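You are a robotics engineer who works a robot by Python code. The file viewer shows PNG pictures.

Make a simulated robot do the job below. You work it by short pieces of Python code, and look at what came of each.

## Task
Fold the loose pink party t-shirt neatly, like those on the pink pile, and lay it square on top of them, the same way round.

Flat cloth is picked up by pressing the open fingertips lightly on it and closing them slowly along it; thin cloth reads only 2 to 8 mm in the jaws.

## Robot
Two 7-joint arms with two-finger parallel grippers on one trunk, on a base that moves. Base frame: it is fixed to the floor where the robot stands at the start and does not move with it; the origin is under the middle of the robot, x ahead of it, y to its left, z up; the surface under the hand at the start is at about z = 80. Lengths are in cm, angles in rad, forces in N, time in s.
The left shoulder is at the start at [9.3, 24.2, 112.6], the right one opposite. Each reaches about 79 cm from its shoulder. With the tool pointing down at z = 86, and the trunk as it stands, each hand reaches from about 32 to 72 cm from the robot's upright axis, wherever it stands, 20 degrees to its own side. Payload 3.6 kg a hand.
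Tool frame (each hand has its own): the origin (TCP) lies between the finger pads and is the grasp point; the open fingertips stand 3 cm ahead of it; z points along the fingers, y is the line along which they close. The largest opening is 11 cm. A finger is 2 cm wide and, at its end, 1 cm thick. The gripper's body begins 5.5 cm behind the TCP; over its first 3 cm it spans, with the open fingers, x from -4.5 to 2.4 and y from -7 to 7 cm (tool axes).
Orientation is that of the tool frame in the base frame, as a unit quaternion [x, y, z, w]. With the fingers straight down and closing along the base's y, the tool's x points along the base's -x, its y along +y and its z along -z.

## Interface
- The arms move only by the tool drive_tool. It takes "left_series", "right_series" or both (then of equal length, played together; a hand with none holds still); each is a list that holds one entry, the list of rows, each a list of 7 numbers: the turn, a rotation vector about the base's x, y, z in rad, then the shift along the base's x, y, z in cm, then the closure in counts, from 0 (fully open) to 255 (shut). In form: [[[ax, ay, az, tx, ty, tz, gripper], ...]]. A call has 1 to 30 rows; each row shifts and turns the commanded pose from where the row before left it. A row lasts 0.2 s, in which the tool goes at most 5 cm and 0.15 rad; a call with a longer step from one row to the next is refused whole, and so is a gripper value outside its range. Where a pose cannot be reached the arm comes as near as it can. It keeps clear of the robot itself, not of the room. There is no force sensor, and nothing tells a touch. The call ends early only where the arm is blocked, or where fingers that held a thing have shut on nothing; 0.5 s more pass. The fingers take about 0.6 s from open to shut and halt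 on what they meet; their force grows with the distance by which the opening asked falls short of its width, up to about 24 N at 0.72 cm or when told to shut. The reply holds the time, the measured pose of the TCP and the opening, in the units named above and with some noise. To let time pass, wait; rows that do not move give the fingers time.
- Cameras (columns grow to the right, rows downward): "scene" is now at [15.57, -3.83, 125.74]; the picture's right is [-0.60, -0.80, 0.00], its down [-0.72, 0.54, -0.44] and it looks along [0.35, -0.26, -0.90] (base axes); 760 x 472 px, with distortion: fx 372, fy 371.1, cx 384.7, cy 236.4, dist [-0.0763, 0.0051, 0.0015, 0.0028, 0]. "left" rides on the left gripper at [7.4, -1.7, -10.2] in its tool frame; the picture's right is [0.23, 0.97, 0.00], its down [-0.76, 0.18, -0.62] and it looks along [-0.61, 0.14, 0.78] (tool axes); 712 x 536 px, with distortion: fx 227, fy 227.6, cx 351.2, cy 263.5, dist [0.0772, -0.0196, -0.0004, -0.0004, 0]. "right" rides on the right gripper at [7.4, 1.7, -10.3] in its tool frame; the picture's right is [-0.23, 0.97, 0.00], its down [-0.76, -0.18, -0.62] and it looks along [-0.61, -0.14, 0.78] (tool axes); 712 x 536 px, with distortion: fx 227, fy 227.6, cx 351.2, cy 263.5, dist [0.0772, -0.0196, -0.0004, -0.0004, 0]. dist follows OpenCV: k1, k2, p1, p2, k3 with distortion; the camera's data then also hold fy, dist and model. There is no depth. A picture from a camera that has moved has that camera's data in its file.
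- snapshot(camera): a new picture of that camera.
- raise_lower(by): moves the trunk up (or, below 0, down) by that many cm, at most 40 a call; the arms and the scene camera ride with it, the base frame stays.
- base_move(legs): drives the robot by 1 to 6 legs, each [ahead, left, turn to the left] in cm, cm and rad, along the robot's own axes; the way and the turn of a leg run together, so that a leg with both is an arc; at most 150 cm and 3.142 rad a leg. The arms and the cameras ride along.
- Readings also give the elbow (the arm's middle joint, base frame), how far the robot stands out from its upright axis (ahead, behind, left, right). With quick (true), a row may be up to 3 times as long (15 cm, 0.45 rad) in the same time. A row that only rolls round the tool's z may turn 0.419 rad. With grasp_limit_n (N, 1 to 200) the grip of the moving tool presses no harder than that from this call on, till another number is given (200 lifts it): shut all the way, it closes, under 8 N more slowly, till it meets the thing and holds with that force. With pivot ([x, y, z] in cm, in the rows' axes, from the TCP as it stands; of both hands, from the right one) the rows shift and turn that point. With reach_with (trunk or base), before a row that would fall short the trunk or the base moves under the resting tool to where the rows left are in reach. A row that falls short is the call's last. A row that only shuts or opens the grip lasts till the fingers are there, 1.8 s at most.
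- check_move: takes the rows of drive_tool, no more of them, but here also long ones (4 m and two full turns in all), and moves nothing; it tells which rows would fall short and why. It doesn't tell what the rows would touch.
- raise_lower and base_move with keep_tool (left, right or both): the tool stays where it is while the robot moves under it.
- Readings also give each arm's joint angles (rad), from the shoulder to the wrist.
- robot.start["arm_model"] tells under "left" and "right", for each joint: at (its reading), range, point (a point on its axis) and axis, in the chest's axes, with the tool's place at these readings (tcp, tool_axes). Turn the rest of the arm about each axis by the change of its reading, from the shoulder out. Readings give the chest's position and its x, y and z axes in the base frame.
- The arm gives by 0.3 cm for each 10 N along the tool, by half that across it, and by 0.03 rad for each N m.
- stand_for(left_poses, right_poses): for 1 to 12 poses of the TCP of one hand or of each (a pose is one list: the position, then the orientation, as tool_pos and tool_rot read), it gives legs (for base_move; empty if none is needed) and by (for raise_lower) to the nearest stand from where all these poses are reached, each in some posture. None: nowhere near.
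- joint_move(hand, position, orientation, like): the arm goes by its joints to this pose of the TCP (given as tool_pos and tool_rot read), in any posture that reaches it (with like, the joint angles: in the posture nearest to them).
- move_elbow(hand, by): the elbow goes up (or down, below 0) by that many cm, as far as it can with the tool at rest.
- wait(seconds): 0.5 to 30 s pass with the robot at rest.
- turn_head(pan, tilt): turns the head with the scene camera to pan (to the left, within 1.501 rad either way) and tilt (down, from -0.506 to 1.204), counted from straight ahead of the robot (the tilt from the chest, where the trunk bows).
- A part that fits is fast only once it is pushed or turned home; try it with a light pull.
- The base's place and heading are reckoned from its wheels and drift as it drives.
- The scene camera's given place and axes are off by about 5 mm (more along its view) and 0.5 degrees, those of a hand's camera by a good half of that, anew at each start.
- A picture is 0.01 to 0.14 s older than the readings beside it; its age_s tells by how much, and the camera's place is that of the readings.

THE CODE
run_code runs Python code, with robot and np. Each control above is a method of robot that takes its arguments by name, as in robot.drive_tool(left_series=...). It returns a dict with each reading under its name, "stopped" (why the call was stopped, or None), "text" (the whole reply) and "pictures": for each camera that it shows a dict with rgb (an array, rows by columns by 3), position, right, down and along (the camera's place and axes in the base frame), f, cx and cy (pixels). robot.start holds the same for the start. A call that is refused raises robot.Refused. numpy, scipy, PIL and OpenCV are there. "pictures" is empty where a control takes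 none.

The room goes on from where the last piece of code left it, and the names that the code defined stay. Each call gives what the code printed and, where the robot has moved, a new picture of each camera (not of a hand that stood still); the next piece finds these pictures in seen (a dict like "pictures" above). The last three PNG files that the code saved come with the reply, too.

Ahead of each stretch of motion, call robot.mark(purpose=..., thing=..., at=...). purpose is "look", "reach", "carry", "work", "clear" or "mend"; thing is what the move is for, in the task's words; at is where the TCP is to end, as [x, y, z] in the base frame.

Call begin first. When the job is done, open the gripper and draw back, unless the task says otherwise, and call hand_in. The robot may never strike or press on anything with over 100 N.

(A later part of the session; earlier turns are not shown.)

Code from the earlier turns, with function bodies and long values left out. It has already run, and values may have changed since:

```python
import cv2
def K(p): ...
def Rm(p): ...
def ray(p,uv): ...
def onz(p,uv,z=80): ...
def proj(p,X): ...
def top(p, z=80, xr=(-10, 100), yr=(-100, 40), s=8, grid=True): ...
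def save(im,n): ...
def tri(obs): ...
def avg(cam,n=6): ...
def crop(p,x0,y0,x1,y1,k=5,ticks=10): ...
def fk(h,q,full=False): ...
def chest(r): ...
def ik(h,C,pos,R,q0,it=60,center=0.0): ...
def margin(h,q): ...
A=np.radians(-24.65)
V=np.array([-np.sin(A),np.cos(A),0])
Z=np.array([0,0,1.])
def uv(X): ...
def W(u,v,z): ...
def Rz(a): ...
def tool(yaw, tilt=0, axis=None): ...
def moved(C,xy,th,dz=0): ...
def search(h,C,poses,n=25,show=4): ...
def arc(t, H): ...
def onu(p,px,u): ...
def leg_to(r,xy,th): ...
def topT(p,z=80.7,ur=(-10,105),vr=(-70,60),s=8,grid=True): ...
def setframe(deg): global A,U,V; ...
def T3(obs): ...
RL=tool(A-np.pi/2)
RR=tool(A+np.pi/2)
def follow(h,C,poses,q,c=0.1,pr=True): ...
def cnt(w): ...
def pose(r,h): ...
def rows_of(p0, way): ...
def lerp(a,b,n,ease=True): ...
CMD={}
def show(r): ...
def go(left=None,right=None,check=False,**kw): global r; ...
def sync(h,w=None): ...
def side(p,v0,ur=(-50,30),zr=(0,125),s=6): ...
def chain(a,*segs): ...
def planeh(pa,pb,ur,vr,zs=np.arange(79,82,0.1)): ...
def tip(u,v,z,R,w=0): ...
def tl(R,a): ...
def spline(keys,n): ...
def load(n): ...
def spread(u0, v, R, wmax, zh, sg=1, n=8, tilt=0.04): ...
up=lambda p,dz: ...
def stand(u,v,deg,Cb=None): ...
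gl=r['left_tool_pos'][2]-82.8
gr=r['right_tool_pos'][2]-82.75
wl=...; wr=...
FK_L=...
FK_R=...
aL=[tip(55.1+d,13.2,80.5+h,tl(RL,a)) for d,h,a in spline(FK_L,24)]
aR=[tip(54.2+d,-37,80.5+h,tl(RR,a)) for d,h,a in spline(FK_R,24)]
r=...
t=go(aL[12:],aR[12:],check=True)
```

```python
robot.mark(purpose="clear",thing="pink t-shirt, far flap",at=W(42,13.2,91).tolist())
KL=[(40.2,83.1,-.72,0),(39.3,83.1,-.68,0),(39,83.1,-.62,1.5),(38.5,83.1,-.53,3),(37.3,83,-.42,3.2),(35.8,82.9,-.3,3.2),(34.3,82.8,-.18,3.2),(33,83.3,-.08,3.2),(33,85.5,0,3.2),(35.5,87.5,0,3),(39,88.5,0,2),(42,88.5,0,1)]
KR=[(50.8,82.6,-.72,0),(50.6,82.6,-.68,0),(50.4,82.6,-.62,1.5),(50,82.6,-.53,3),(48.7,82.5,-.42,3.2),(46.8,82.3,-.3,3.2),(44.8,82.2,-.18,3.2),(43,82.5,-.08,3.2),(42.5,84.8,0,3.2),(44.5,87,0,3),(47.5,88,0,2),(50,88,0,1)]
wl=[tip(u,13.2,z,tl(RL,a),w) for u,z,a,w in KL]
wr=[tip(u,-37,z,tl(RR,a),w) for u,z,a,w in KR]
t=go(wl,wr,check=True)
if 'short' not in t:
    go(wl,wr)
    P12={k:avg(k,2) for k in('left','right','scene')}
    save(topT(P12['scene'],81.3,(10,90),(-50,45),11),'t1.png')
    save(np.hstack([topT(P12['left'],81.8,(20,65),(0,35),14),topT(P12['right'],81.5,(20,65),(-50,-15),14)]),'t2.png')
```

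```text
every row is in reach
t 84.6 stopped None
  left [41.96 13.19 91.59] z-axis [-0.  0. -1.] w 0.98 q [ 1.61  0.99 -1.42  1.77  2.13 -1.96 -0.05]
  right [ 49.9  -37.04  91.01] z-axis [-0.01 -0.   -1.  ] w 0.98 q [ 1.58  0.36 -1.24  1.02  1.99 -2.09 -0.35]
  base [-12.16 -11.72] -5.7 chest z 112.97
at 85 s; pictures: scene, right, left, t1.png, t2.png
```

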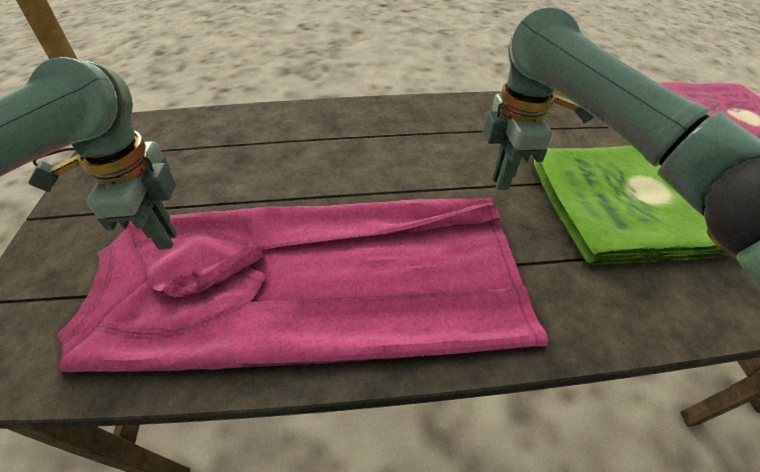

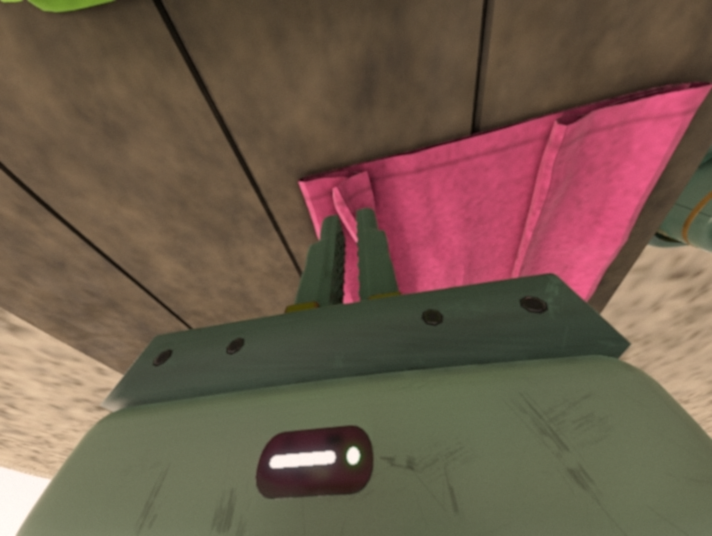

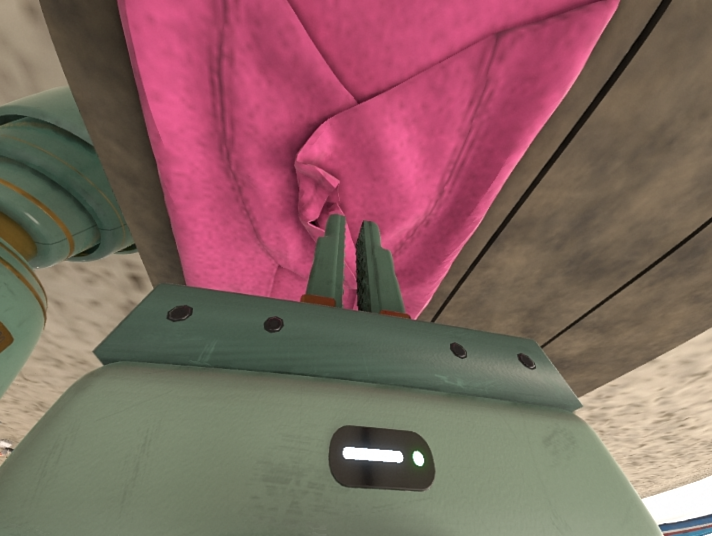

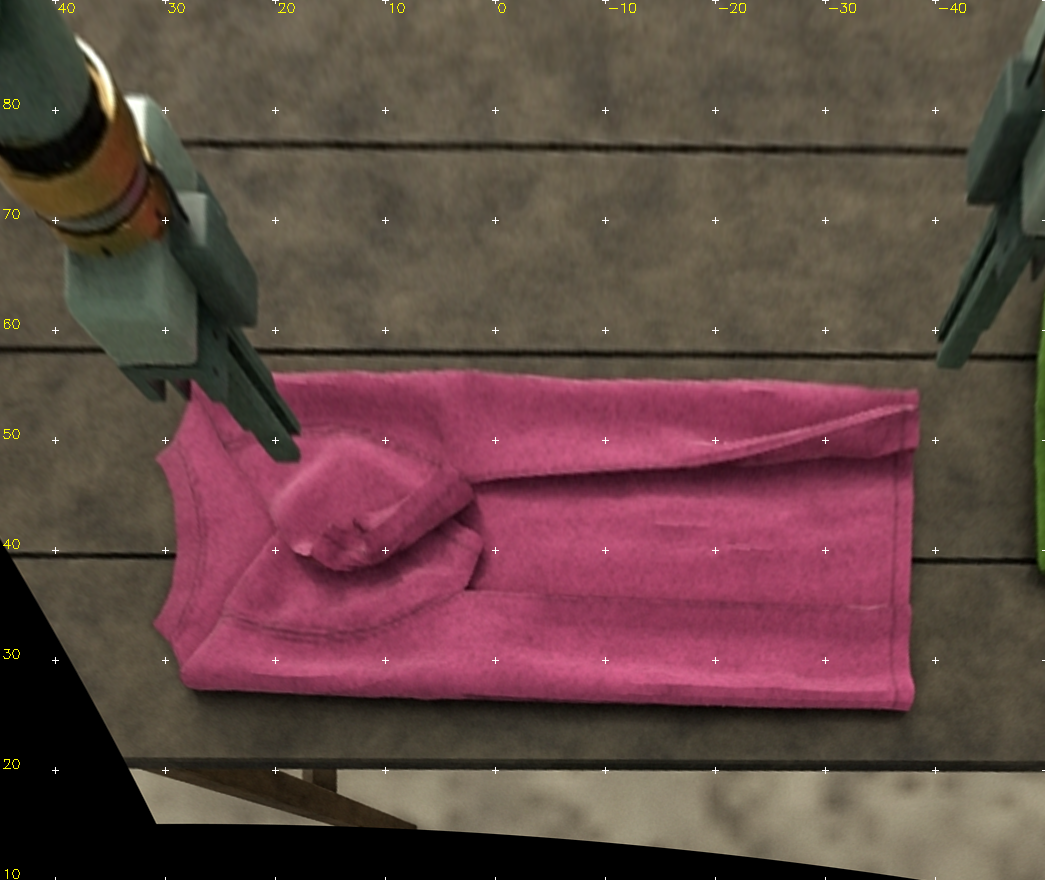

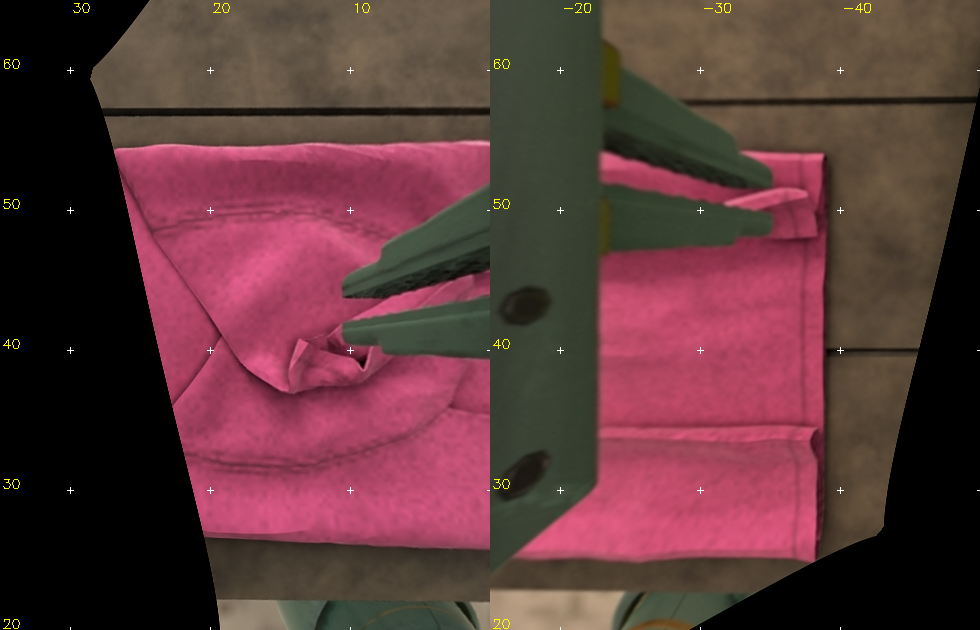

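```python
sl=spread(44.4,12.2,RL,11,80.7,sg=-1); sr=spread(52.7,-36.4,RR,9.5,80.35,sg=-1)
wl=lerp(CMD['left'],up(sl[0],3.5),3)+lerp(up(sl[0],3.5),sl[0],3)+sl[1:]+[sl[-1]]+lerp(sl[-1],(sl[-1][0]+Z*9+V*3,RL,9),4)
wr=lerp(CMD['right'],up(sr[0],3.5),3)+lerp(up(sr[0],3.5),sr[0],3)+sr[1:]+[sr[-1]]+lerp(sr[-1],(sr[-1][0]+Z*9+V*3,RR,8),4)
t=go(wl,wr,check=True)
if 'short' not in t:
    robot.mark(purpose="work",thing="pink t-shirt, smooth far sleeve and hem corner",at=sl[-1][0].tolist())
    go(wl,wr)
    P12={k:avg(k,2) for k in('left','right','scene')}
    save(topT(P12['scene'],81.3,(10,70),(-50,45),11),'t1.png')
    save(np.hstack([topT(P12['left'],81.5,(20,65),(0,35),14),topT(P12['right'],81.3,(20,65),(-50,-15),14)]),'t2.png')
```

```text
every row is in reach
t 89.2 stopped None
  left [39.15 15.17 92.92] z-axis [ 0.  0. -1.] w 8.99 q [ 1.62  1.1  -1.4   1.9   2.17 -1.99 -0.01]
  right [ 48.26 -33.4   92.57] z-axis [ 0.  0. -1.] w 7.94 q [ 1.59  0.36 -1.25  1.15  2.04 -2.13 -0.19]
  base [-12.15 -11.72] -5.7 chest z 112.97
at 89 s; pictures: scene, right, left, t1.png, t2.png
```

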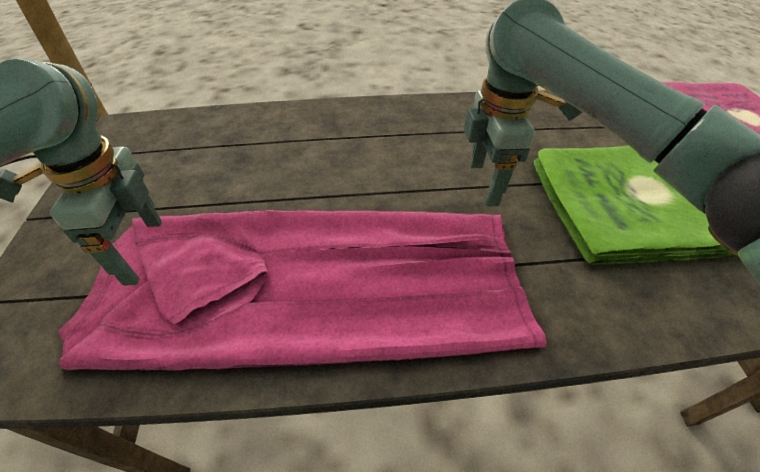

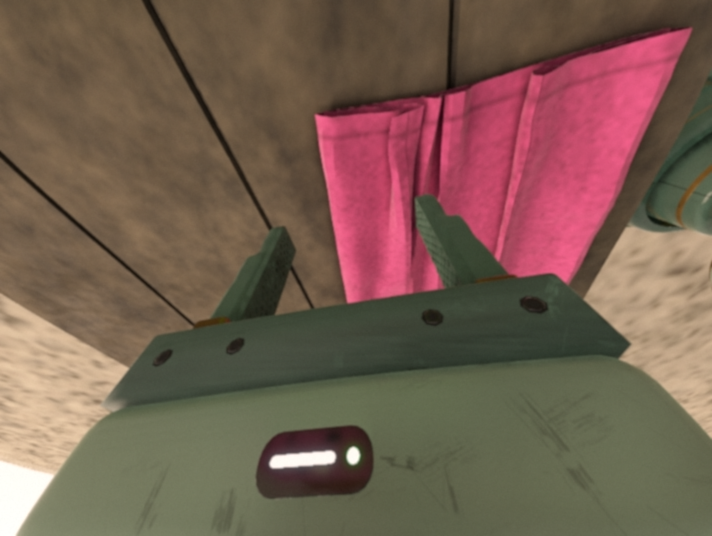

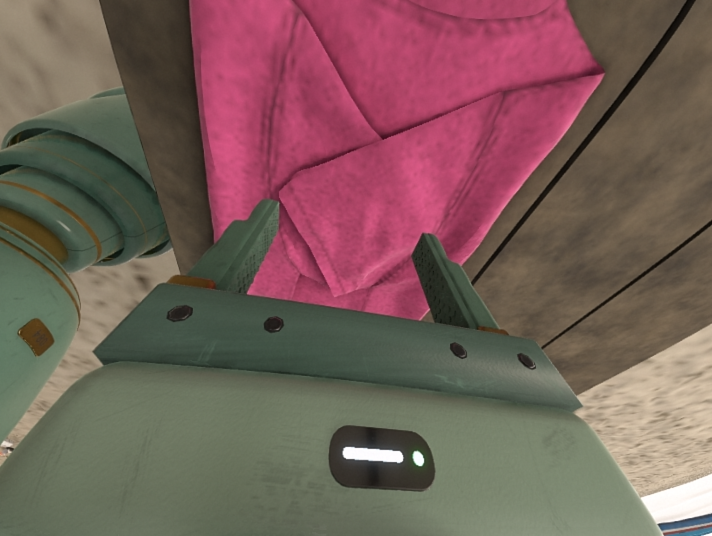

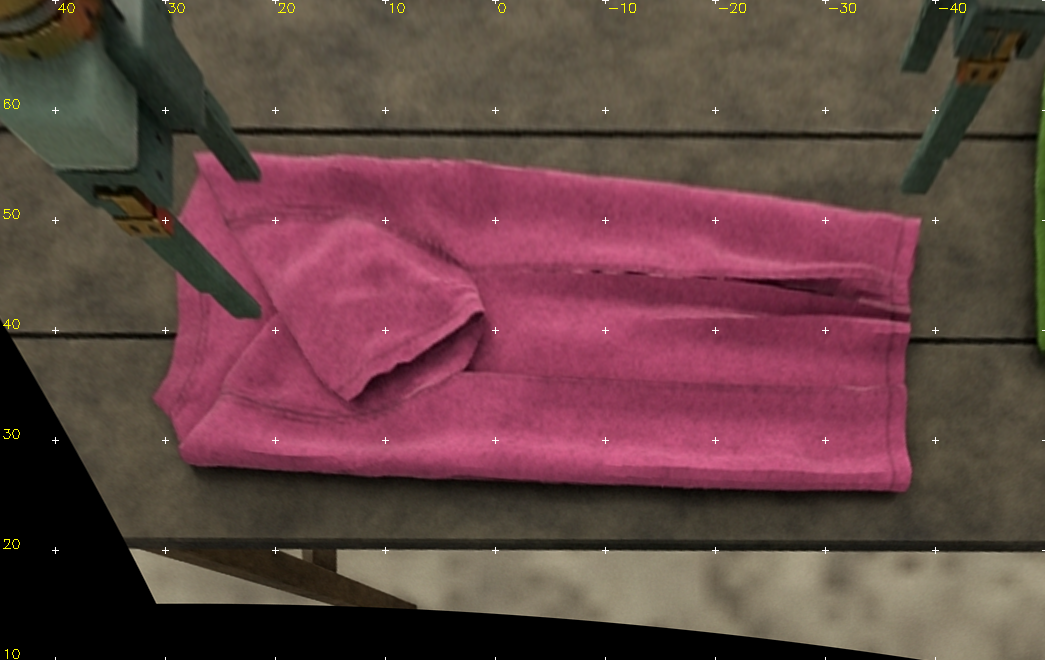

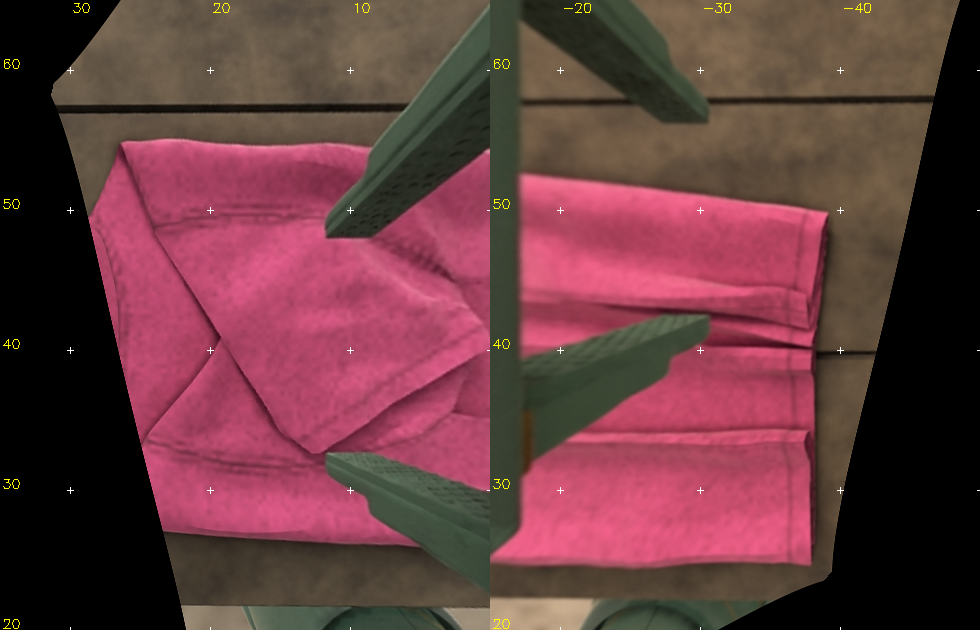

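```python
save(np.vstack([crop(P12['right'],300,60,560,220,4),cv2.resize(crop(P12['scene'],400,200,560,290,6),(1040,585))]),'c1.png')
print(T3([(P12['right'],(316,114)),(P12['scene'],(501,214))]))
print(T3([(P12['right'],(690,28)),(P12['scene'],(545,347))]))
print(T3([(P12['right'],(444,92)),(P12['scene'],(514,258))]))
```

```text
(array([ 49.84, -38.93,  81.5 ]), [array([-1. ,  3.3]), array([1.1, 0.7])])
(array([ 25.11, -37.57,  81.38]), [array([-6.1,  6.9]), array([3.1, 0.5])])
(array([ 40.21, -38.02,  81.41]), [array([-1.4,  2.8]), array([1. , 0.4])])
at 89 s; pictures: c1.png
```

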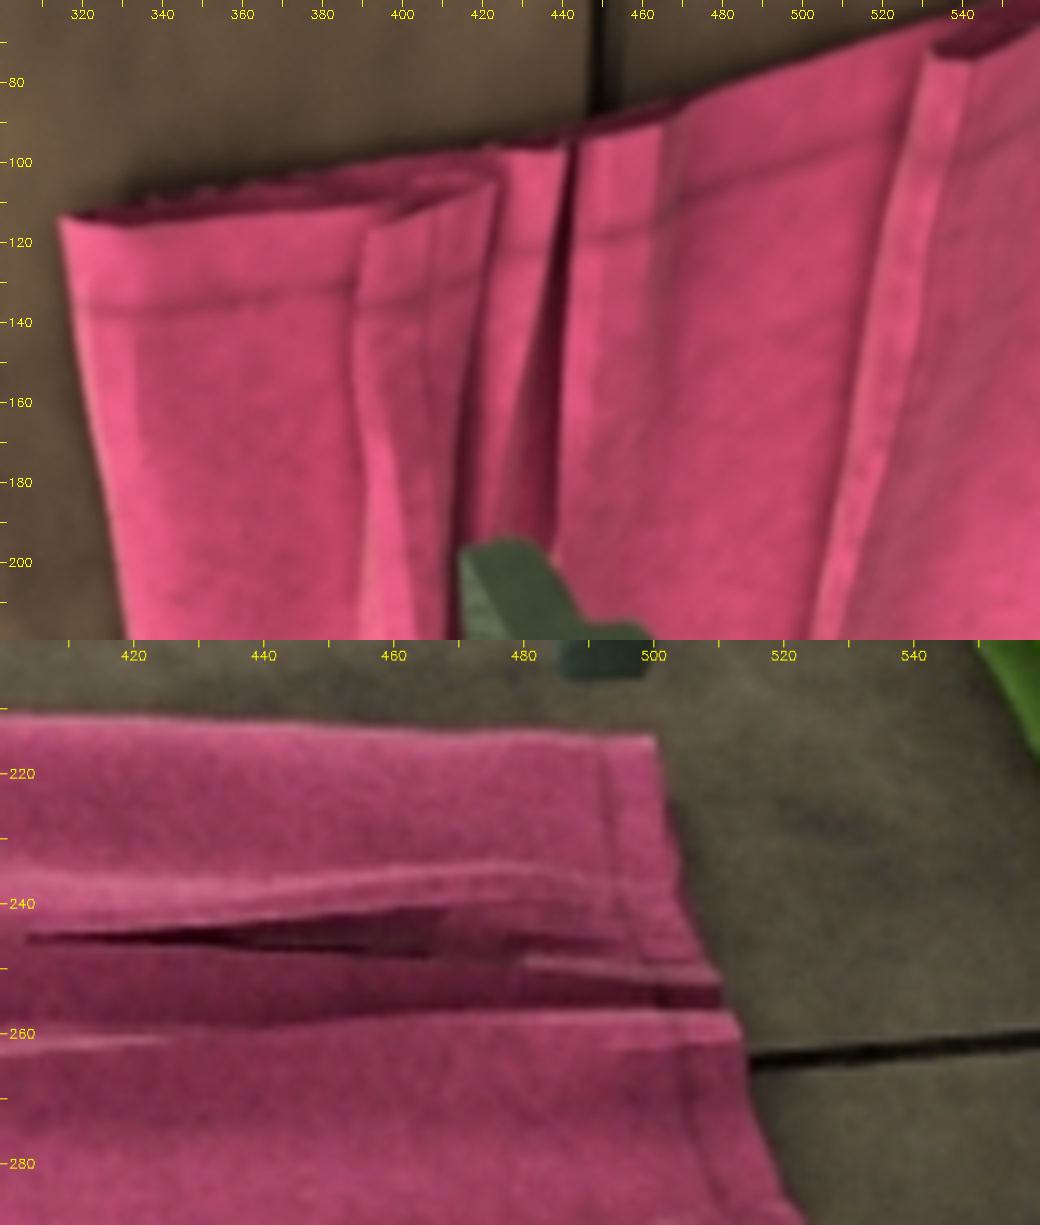

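```python
Rt=tl(RR,-0.03)
def sp(w): return tip(37.9+w/2,-36.2,80.12,Rt,w)
sr=[sp(w) for w in np.linspace(6.6,10.95,7)]
wr=lerp(CMD['right'],up(sr[0],3),4)+lerp(up(sr[0],3),sr[0],3)+[sr[0]]+sr[1:]+[sr[-1]]+lerp(sr[-1],(sr[-1][0]+Z*10+V*4,RR,10.5),4)
t=go(None,wr,check=True)
if 'short' not in t:
    robot.mark(purpose="mend",thing="pink t-shirt, pleat at the hem",at=sr[-1][0].tolist())
    go(None,wr)
    P13={k:avg(k,2) for k in('right','scene')}
    save(topT(P13['scene'],81.3,(10,70),(-50,45),11),'t1.png')
    save(topT(P13['right'],81.3,(20,65),(-50,-15),14),'t2.png')
```

```text
every row is in reach
t 93.3 stopped None
  left [39.21 15.17 92.96] z-axis [ 0.  0. -1.] w 8.99 q [ 1.62  1.1  -1.4   1.9   2.17 -1.99 -0.01]
  right [ 43.27 -32.21  93.12] z-axis [ 0. -0. -1.] w 10.64 q [ 1.62  0.48 -1.34  1.46  2.13 -2.11  0.  ]
  base [-12.15 -11.72] -5.7 chest z 112.93
at 93 s; pictures: scene, right, t1.png, t2.png
```

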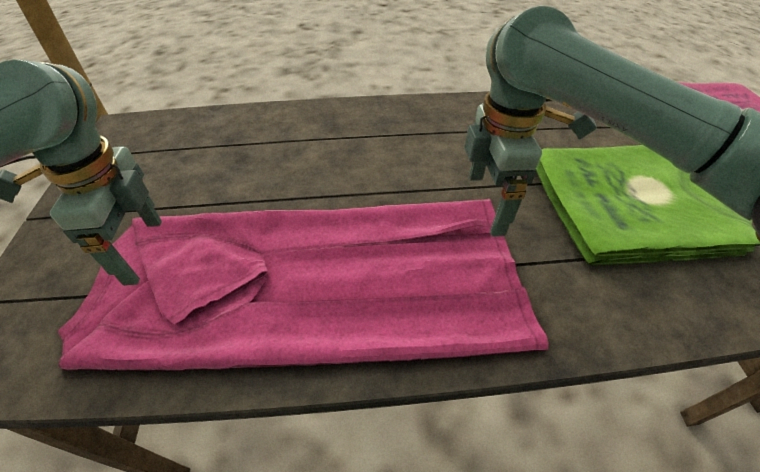

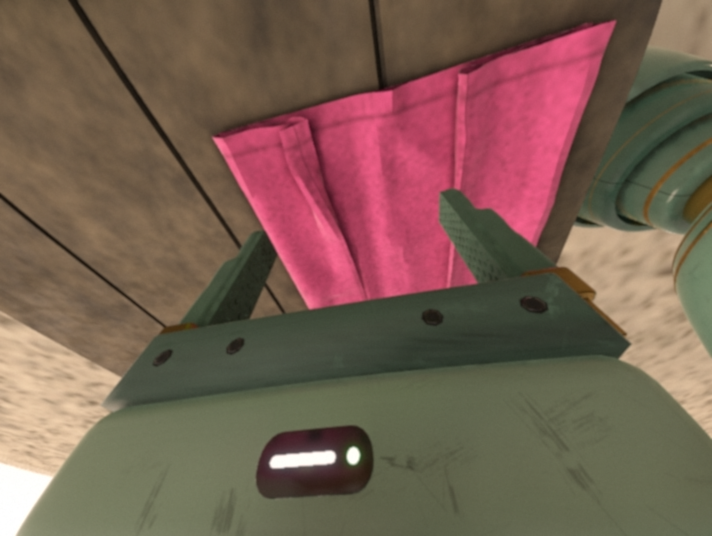

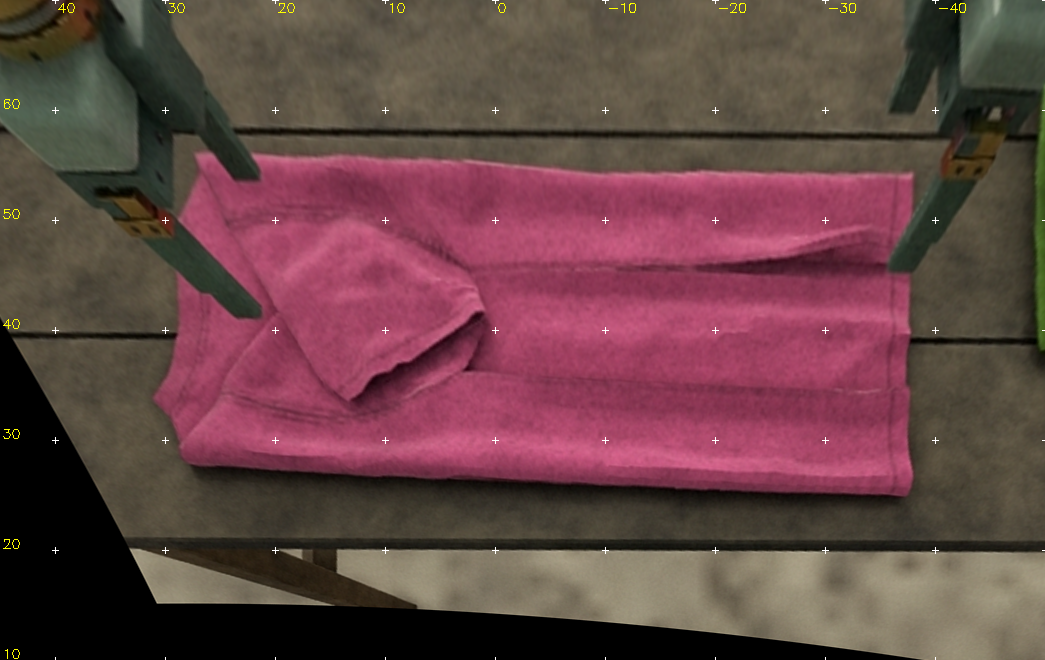

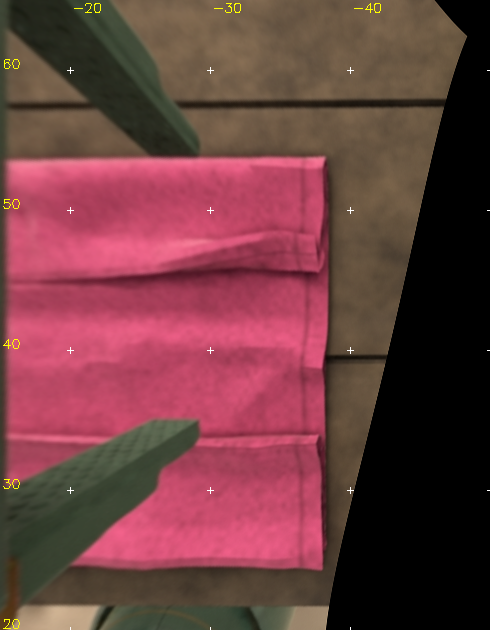

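```python
RL2=tool(A); RR2=tool(A+np.pi)
C=stand(-9,-33,25)
print('start'); 
qa=follow('left',C,[tip(28,-35.2,80.3,RL2)[:2],tip(28,-32.8,80.3,RL2)[:2],tip(28,-27,89,RL2)[:2],tip(28,-21.5,97.5,RL2)[:2]],r['left_joint angles']);print()
qb=follow('right',C,[tip(51.2,-35.5,80.3,RR2)[:2],tip(51.2,-33,80.3,RR2)[:2],tip(51.2,-27,89,RR2)[:2],tip(51.2,-21.5,97.5,RR2)[:2]],r['right_joint angles'])
C=stand(-9,0.5,25); print('end')
qa=follow('left',C,[tip(29.5,12,97.5,RL2)[:2],tip(30,21.5,84,RL2)[:2],tip(30,24,81,RL2)[:2],tip(32,-3,81,RL2)[:2],tip(32,10,120,RL2)[:2]],qa[-1]);print()
qb=follow('right',C,[tip(52.5,12,97.5,RR2)[:2],tip(53,21,84,RR2)[:2],tip(52,23,81,RR2)[:2],tip(48,-3,81,RR2)[:2],tip(48,10,120,RR2)[:2]],qb[-1])
```

```text
start
   [ 1.5  -0.34 -1.68  1.43  1.9  -1.84  1.94] e0.00 0.00 m0.06 [ 19.12  -7.73 104.5 ]
   [ 1.5  -0.27 -1.68  1.51  1.89 -1.84  1.94] e0.00 0.00 m0.13 [ 19.04  -5.36 104.45]
   [ 1.8  -0.09 -1.64  1.71  2.15 -1.8   1.92] e0.00 0.00 m0.31 [ 19.18   0.48 113.21]
   [ 2.04  0.08 -1.6   1.79  2.4  -1.82  1.83] e0.00 0.00 m0.47 [ 16.49   5.04 120.58]

   [ 1.3   0.82 -1.21  1.61  1.88 -1.93 -1.34] e0.00 0.00 m0.90 [ 37.55 -61.02 102.88]
   [ 1.38  0.76 -1.31  1.57  1.89 -1.88 -1.33] e0.00 0.00 m0.95 [ 38.49 -58.97 103.82]
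   [ 1.66  0.62 -1.44  1.48  2.12 -1.98 -1.19] e0.00 0.00 m0.74 [ 40.54 -53.89 109.83]
   [ 1.87  0.43 -1.5   1.28  2.34 -2.1  -1.13] e0.00 0.00 m0.52 [ 40.5  -48.12 115.6 ]
end
   [ 2.03  0.06 -1.6   1.72  2.4  -1.84  1.79] e0.00 0.00 m0.46 [ 16.8   38.01 120.28]
   [ 1.69  0.31 -1.68  1.8   2.   -1.75  1.6 ] e0.00 0.00 m0.71 [ 13.62  45.08 109.68]
   [ 1.6   0.37 -1.66  1.78  1.91 -1.75  1.53] e0.00 0.00 m0.73 [ 12.06  46.38 106.92]
   [ 1.46 -0.38 -1.6   1.2   1.88 -1.9   1.81] e2.90 0.05 m0.02 [ 18.92  24.43 103.93]
   [ 2.45 -0.14 -1.44  1.06  2.84 -2.42  1.83] e4.49 0.25 m0.02 [ 13.29  29.63 131.91]

   [ 1.86  0.42 -1.49  1.21  2.33 -2.11 -1.18] e0.00 0.00 m0.53 [ 40.44 -14.01 115.49]
   [ 1.57  0.03 -1.3   0.67  1.85 -1.91 -1.47] e0.00 0.00 m0.43 [ 36.42  -2.72 106.95]
   [ 1.52 -0.1  -1.22  0.49  1.7  -1.84 -1.57] e0.00 0.00 m0.31 [ 34.21   0.33 105.79]
   [ 1.33  0.9  -1.28  1.78  1.9  -1.9  -1.25] e0.00 0.00 m0.73 [ 37.05 -29.78 104.1 ]
   [ 2.43  0.3  -1.76  0.96  2.84 -2.51 -1.01] e4.23 0.24 m0.02 [ 34.48 -13.06 130.89]
at 93 s; pictures: none, as the robot has not moved
```

```python
robot.mark(purpose="reach",thing="pink t-shirt, hem corners",at=W(28,-35.2,83.3).tolist())
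r=robot.base_move(legs=[leg_to(r,W(-9.5,-35.5,0),A+np.radians(23))]); show(r); sync('left');sync('right')
wl=lerp(CMD['left'],(W(28,-35,90),RL2,4.6),16); wr=lerp(CMD['right'],(W(51,-35,90),RR2,4.6),16)
t=go(wl,wr,check=True)
if 'short' not in t:
    go(wl,wr)
    P14={k:avg(k,2) for k in('left','right','scene')}
    save(topT(P14['scene'],81.3,(10,70),(-50,45),11),'t1.png')
    save(np.hstack([topT(P14['left'],81.2,(20,60),(-50,-20),18),topT(P14['right'],81.2,(20,60),(-50,-20),18)]),'t2.png')
```

```text
t 95.5 stopped None
  left [21.74 13.33 92.98] z-axis [ 0.  0. -1.] w 8.99 q [ 1.62  1.1  -1.4   1.9   2.17 -1.99 -0.01]
  right [ 48.7  -25.86  93.06] z-axis [ 0.  0. -1.] w 10.64 q [ 1.62  0.48 -1.34  1.46  2.13 -2.11  0.  ]
  base [ -9.22 -35.66] 24.0 chest z 112.94
every row is in reach
t 99.6 stopped None
  left [ 27.95 -34.99  89.94] z-axis [ 0. -0. -1.] w 4.51 q [ 1.82 -0.25 -1.72  1.59  2.13 -1.69  1.92]
  right [ 50.94 -34.96  90.02] z-axis [ 0. -0. -1.] w 4.55 q [ 1.39  0.69 -1.1   1.59  2.06 -2.23 -1.13]
  base [ -9.22 -35.67] 24.0 chest z 112.93
at 100 s; pictures: scene, right, left, t1.png, t2.png
```

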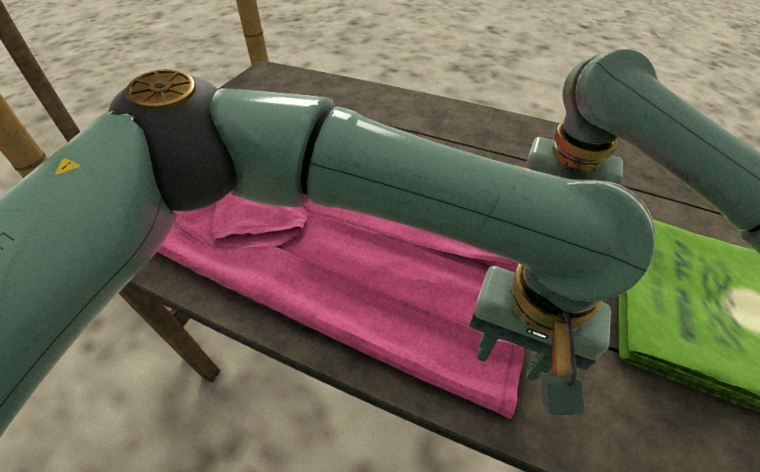

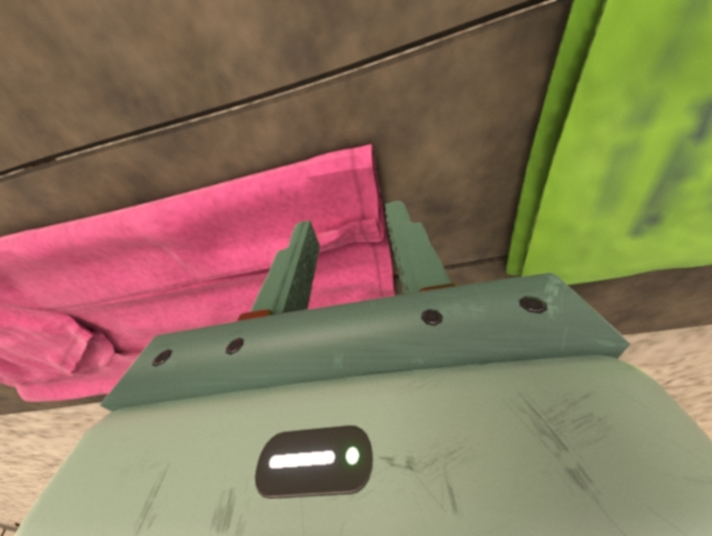

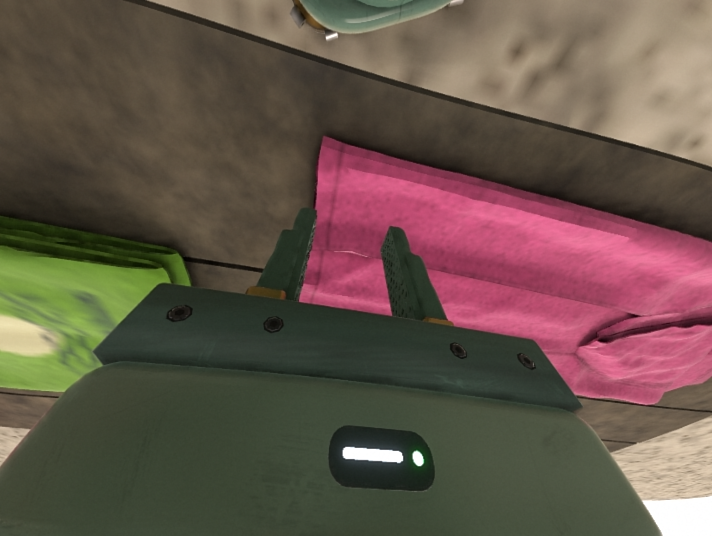

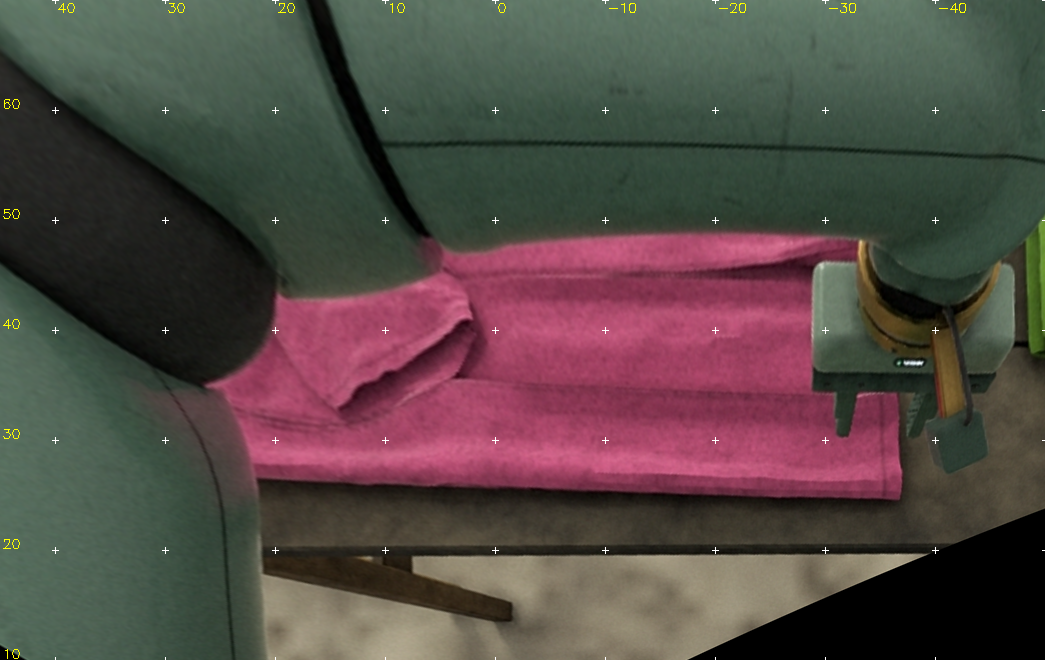

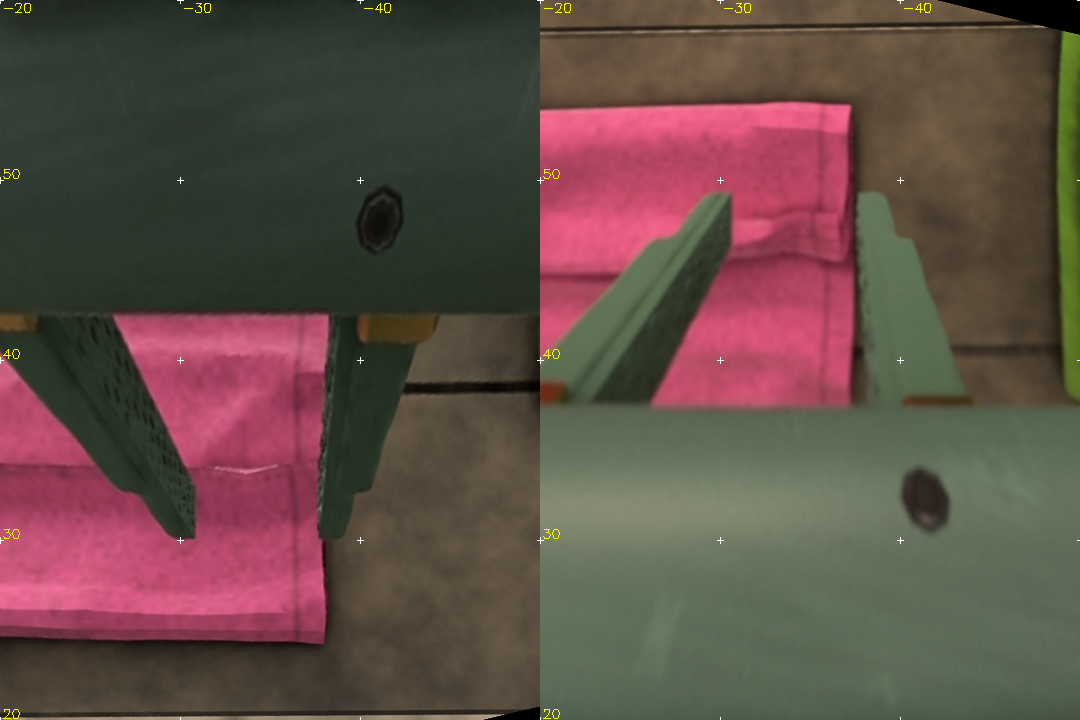

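```python
wl=chain(CMD['left'],((W(28.2,-34.7,84.8),RL2,4.6),3),((W(28.2,-34.7,83.0),RL2,4.6),4))
wr=chain(CMD['right'],((W(50.7,-34.0,84.8),RR2,4.6),3),((W(50.7,-34.0,83.0),RR2,4.6),4))
t=go(wl,wr,check=True)
if 'short' not in t:
  go(wl,wr)
  gl=r['left_tool_pos'][2]-83; gr=r['right_tool_pos'][2]-83; print(gl,gr)
  if min(gl,gr)>0.15:
    robot.mark(purpose="work",thing="pink t-shirt, pinch the hem",at=W(28.2,-32.7,83.1).tolist())
    wl=chain(CMD['left'],((W(28.2,-32.85,83.0),RL2,0.9),8),((W(28.2,-32.75,83.05),RL2,0),2))
    wr=chain(CMD['right'],((W(50.7,-32.15,83.0),RR2,0.9),8),((W(50.7,-32.05,83.05),RR2,0),2))
    go(wl,wr)
```

```text
every row is in reach
t 101.3 stopped None
  left [ 28.13 -34.73  83.49] z-axis [ 0.   -0.01 -1.  ] w 4.51 q [ 1.68 -0.25 -1.82  1.54  1.96 -1.6   1.87]
  right [ 50.66 -34.01  83.33] z-axis [ 0. -0. -1.] w 4.55 q [ 1.23  0.63 -1.07  1.52  1.84 -2.09 -1.26]
  base [ -9.22 -35.67] 24.0 chest z 112.98
0.4899999999999949 0.3299999999999983
t 108.6 stopped None
  left [ 28.04 -33.    83.48] z-axis [-0. -0. -1.] w 0.8 q [ 1.68 -0.2  -1.81  1.58  1.95 -1.61  1.87]
  right [ 50.65 -32.14  83.35] z-axis [ 0.  0. -1.] w 0.84 q [ 1.25  0.58 -1.09  1.48  1.83 -2.09 -1.25]
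  base [ -9.22 -35.67] 24.0 chest z 112.99
at 109 s; pictures: scene, right, left
```

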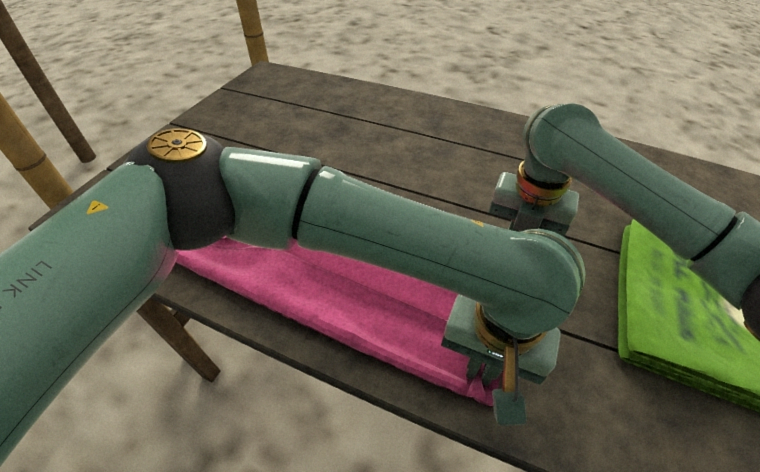

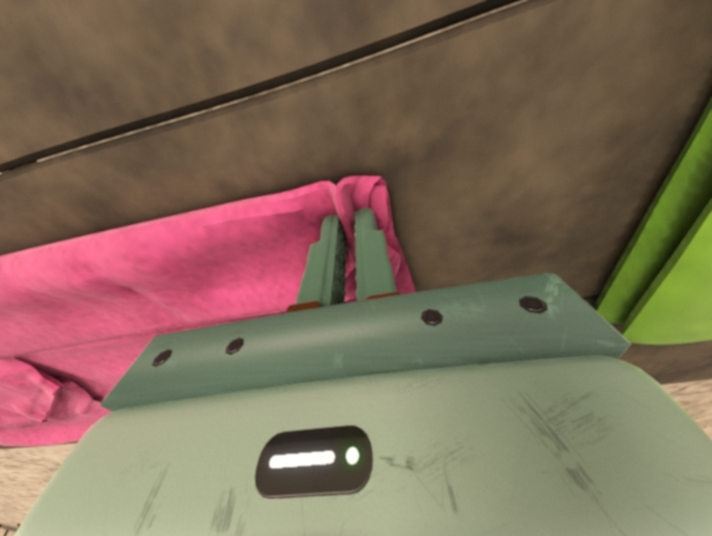

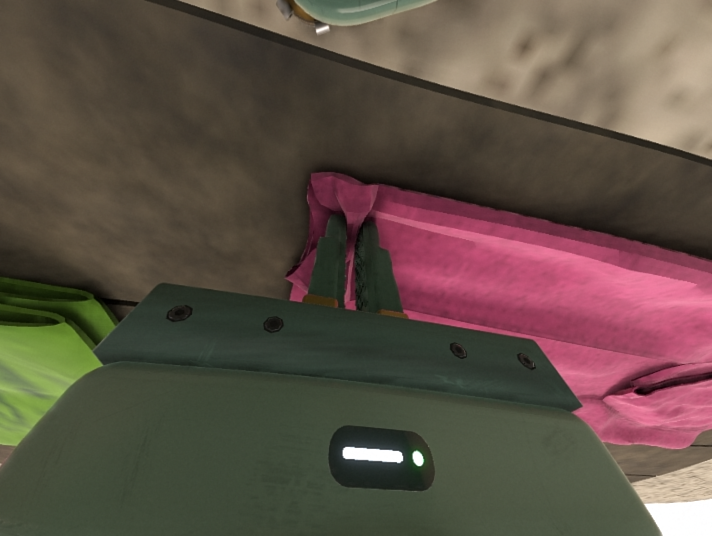

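```python
K1=[(0,0),(1.3,3.8),(3.8,8.8),(7.3,13.6),(11.3,17)]
wl=[tip(28.2+0.03*d,-32.75+d,80.3+h,RL2) for d,h in spline(K1,10)]
wr=[tip(50.7+0.03*d,-32.05+d,80.3+h,RR2) for d,h in spline(K1,10)]
t=go(wl,wr,check=True)
if 'short' not in t:
    robot.mark(purpose="work",thing="pink t-shirt, fold hem up to the shoulders",at=W(30,21.5,86).tolist())
    go(wl,wr)
    if min(r['left_grip_width'],r['right_grip_width'])>0.4:
        x,y,hd=r['robot x, y, heading']
        r=robot.base_move(legs=[leg_to(r,np.array([x,y,0])+W(1.1,32,0),hd)]); show(r); sync('left');sync('right')
    P15={k:avg(k,2) for k in('left','right','scene')}
    save(topT(P15['scene'],81.3,(10,70),(-30,50),12),'t1.png')
    save(np.hstack([topT(P15['left'],81.2,(15,65),(-15,40),11),topT(P15['right'],81.2,(15,65),(-15,40),11)]),'t2.png')
```

```text
every row is in reach
t 111.1 stopped None
  left [ 28.45 -21.39 100.35] z-axis [ 0.  0. -1.] w 0.8 q [ 2.04  0.17 -1.62  1.83  2.39 -1.82  1.8 ]
  right [ 50.96 -20.7  100.32] z-axis [-0.   -0.01 -1.  ] w 0.84 q [ 1.71  0.24 -1.19  1.1   2.24 -2.38 -1.01]
  base [ -9.22 -35.67] 24.0 chest z 112.97
t 114.0 stopped None
  left [ 29.25  10.53 100.3 ] z-axis [-0.  0. -1.] w 0.8 q [ 2.04  0.17 -1.62  1.82  2.39 -1.82  1.79]
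  right [ 51.81  11.39 100.38] z-axis [-0.   -0.01 -1.  ] w 0.84 q [ 1.71  0.24 -1.19  1.1   2.24 -2.38 -1.01]
  base [-8.76 -3.75] 24.3 chest z 113.01
at 114 s; pictures: scene, right, left, t1.png, t2.png
```

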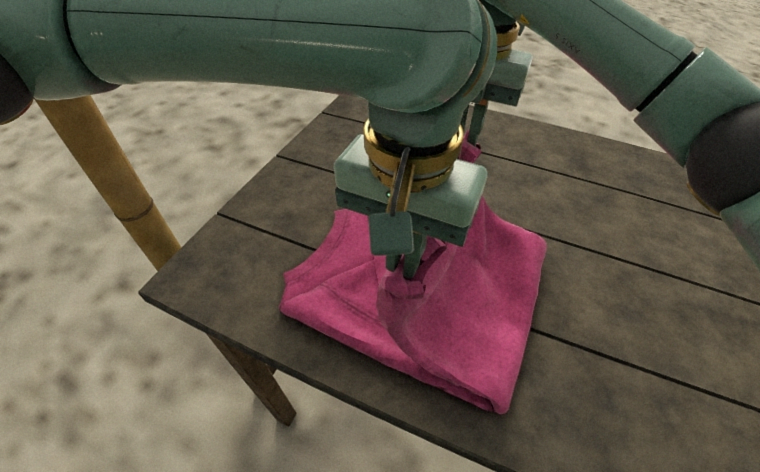

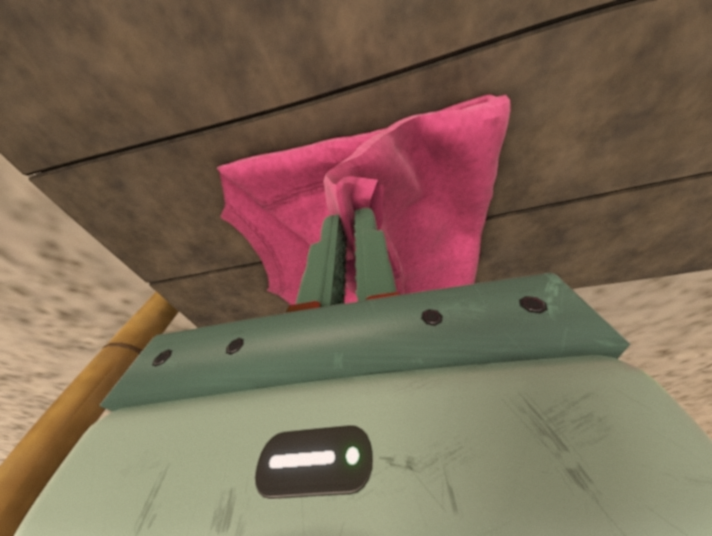

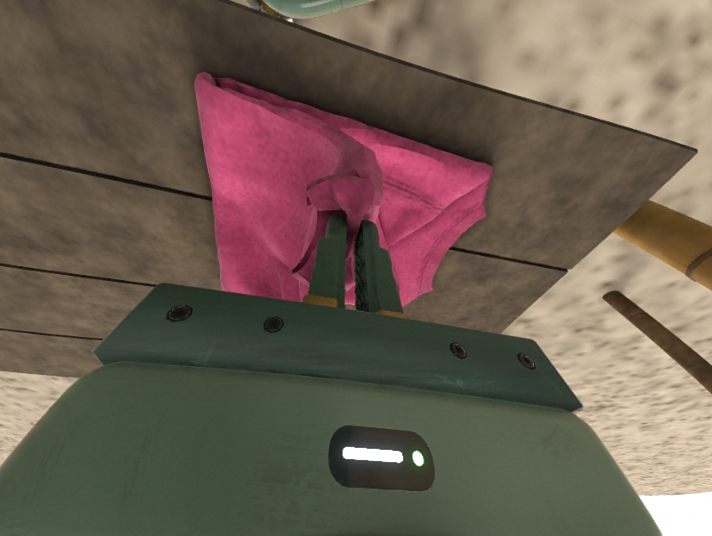

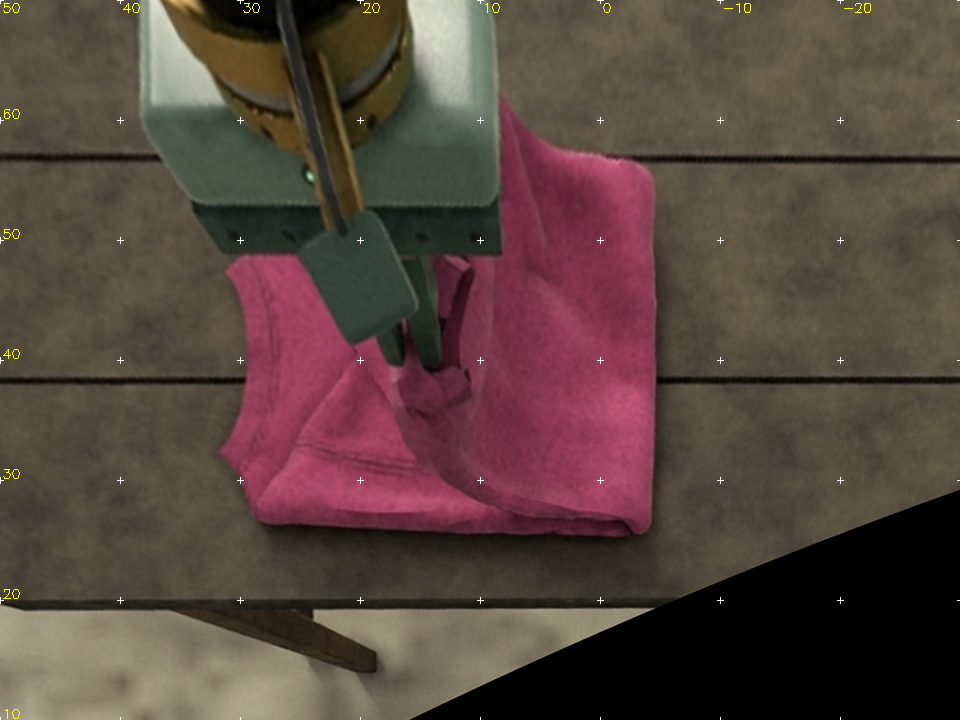

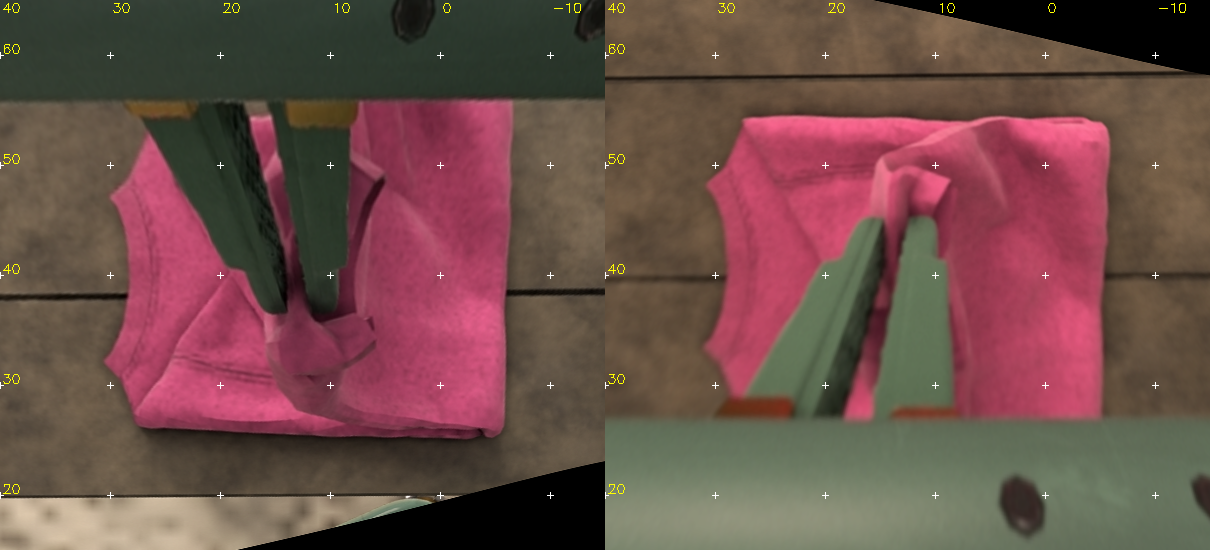

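```python
K2=[(0,97.3),(3.6,93.9),(7.1,89.6),(10.2,84.8)]
sp_=spline(K2,10); n=len(sp_)
wl=[tip(29.25+0.5*(i+1)/n,10.55+d,z,RL2) for i,(d,z) in enumerate(sp_)]
wr=[tip(51.8-0.3*(i+1)/n,11.4+d*9.1/10.2,z,tl(RR2,-0.2*(i+1)/n)) for i,(d,z) in enumerate(sp_)]
t=go(wl,wr,check=True)
if 'short' not in t:
    go(wl,wr)
    P15={k:avg(k,2) for k in('left','right','scene')}
    save(topT(P15['scene'],81.8,(10,70),(-30,50),12),'t1.png')
    save(np.hstack([topT(P15['left'],81.8,(15,65),(-15,40),11),topT(P15['right'],81.8,(15,65),(-15,40),11)]),'t2.png')
```

```text
every row is in reach
t 117.1 stopped None
  left [29.69 20.79 87.84] z-axis [ 0.  0. -1.] w 0.8 q [ 1.72  0.44 -1.69  1.88  2.01 -1.74  1.56]
  right [50.88 20.55 87.7 ] z-axis [ 0.2   0.   -0.98] w 0.84 q [ 1.5  -0.04 -1.22  0.86  1.57 -1.94 -1.26]
  base [-8.76 -3.75] 24.3 chest z 113.02
at 117 s; pictures: scene, right, left, t1.png, t2.png
```

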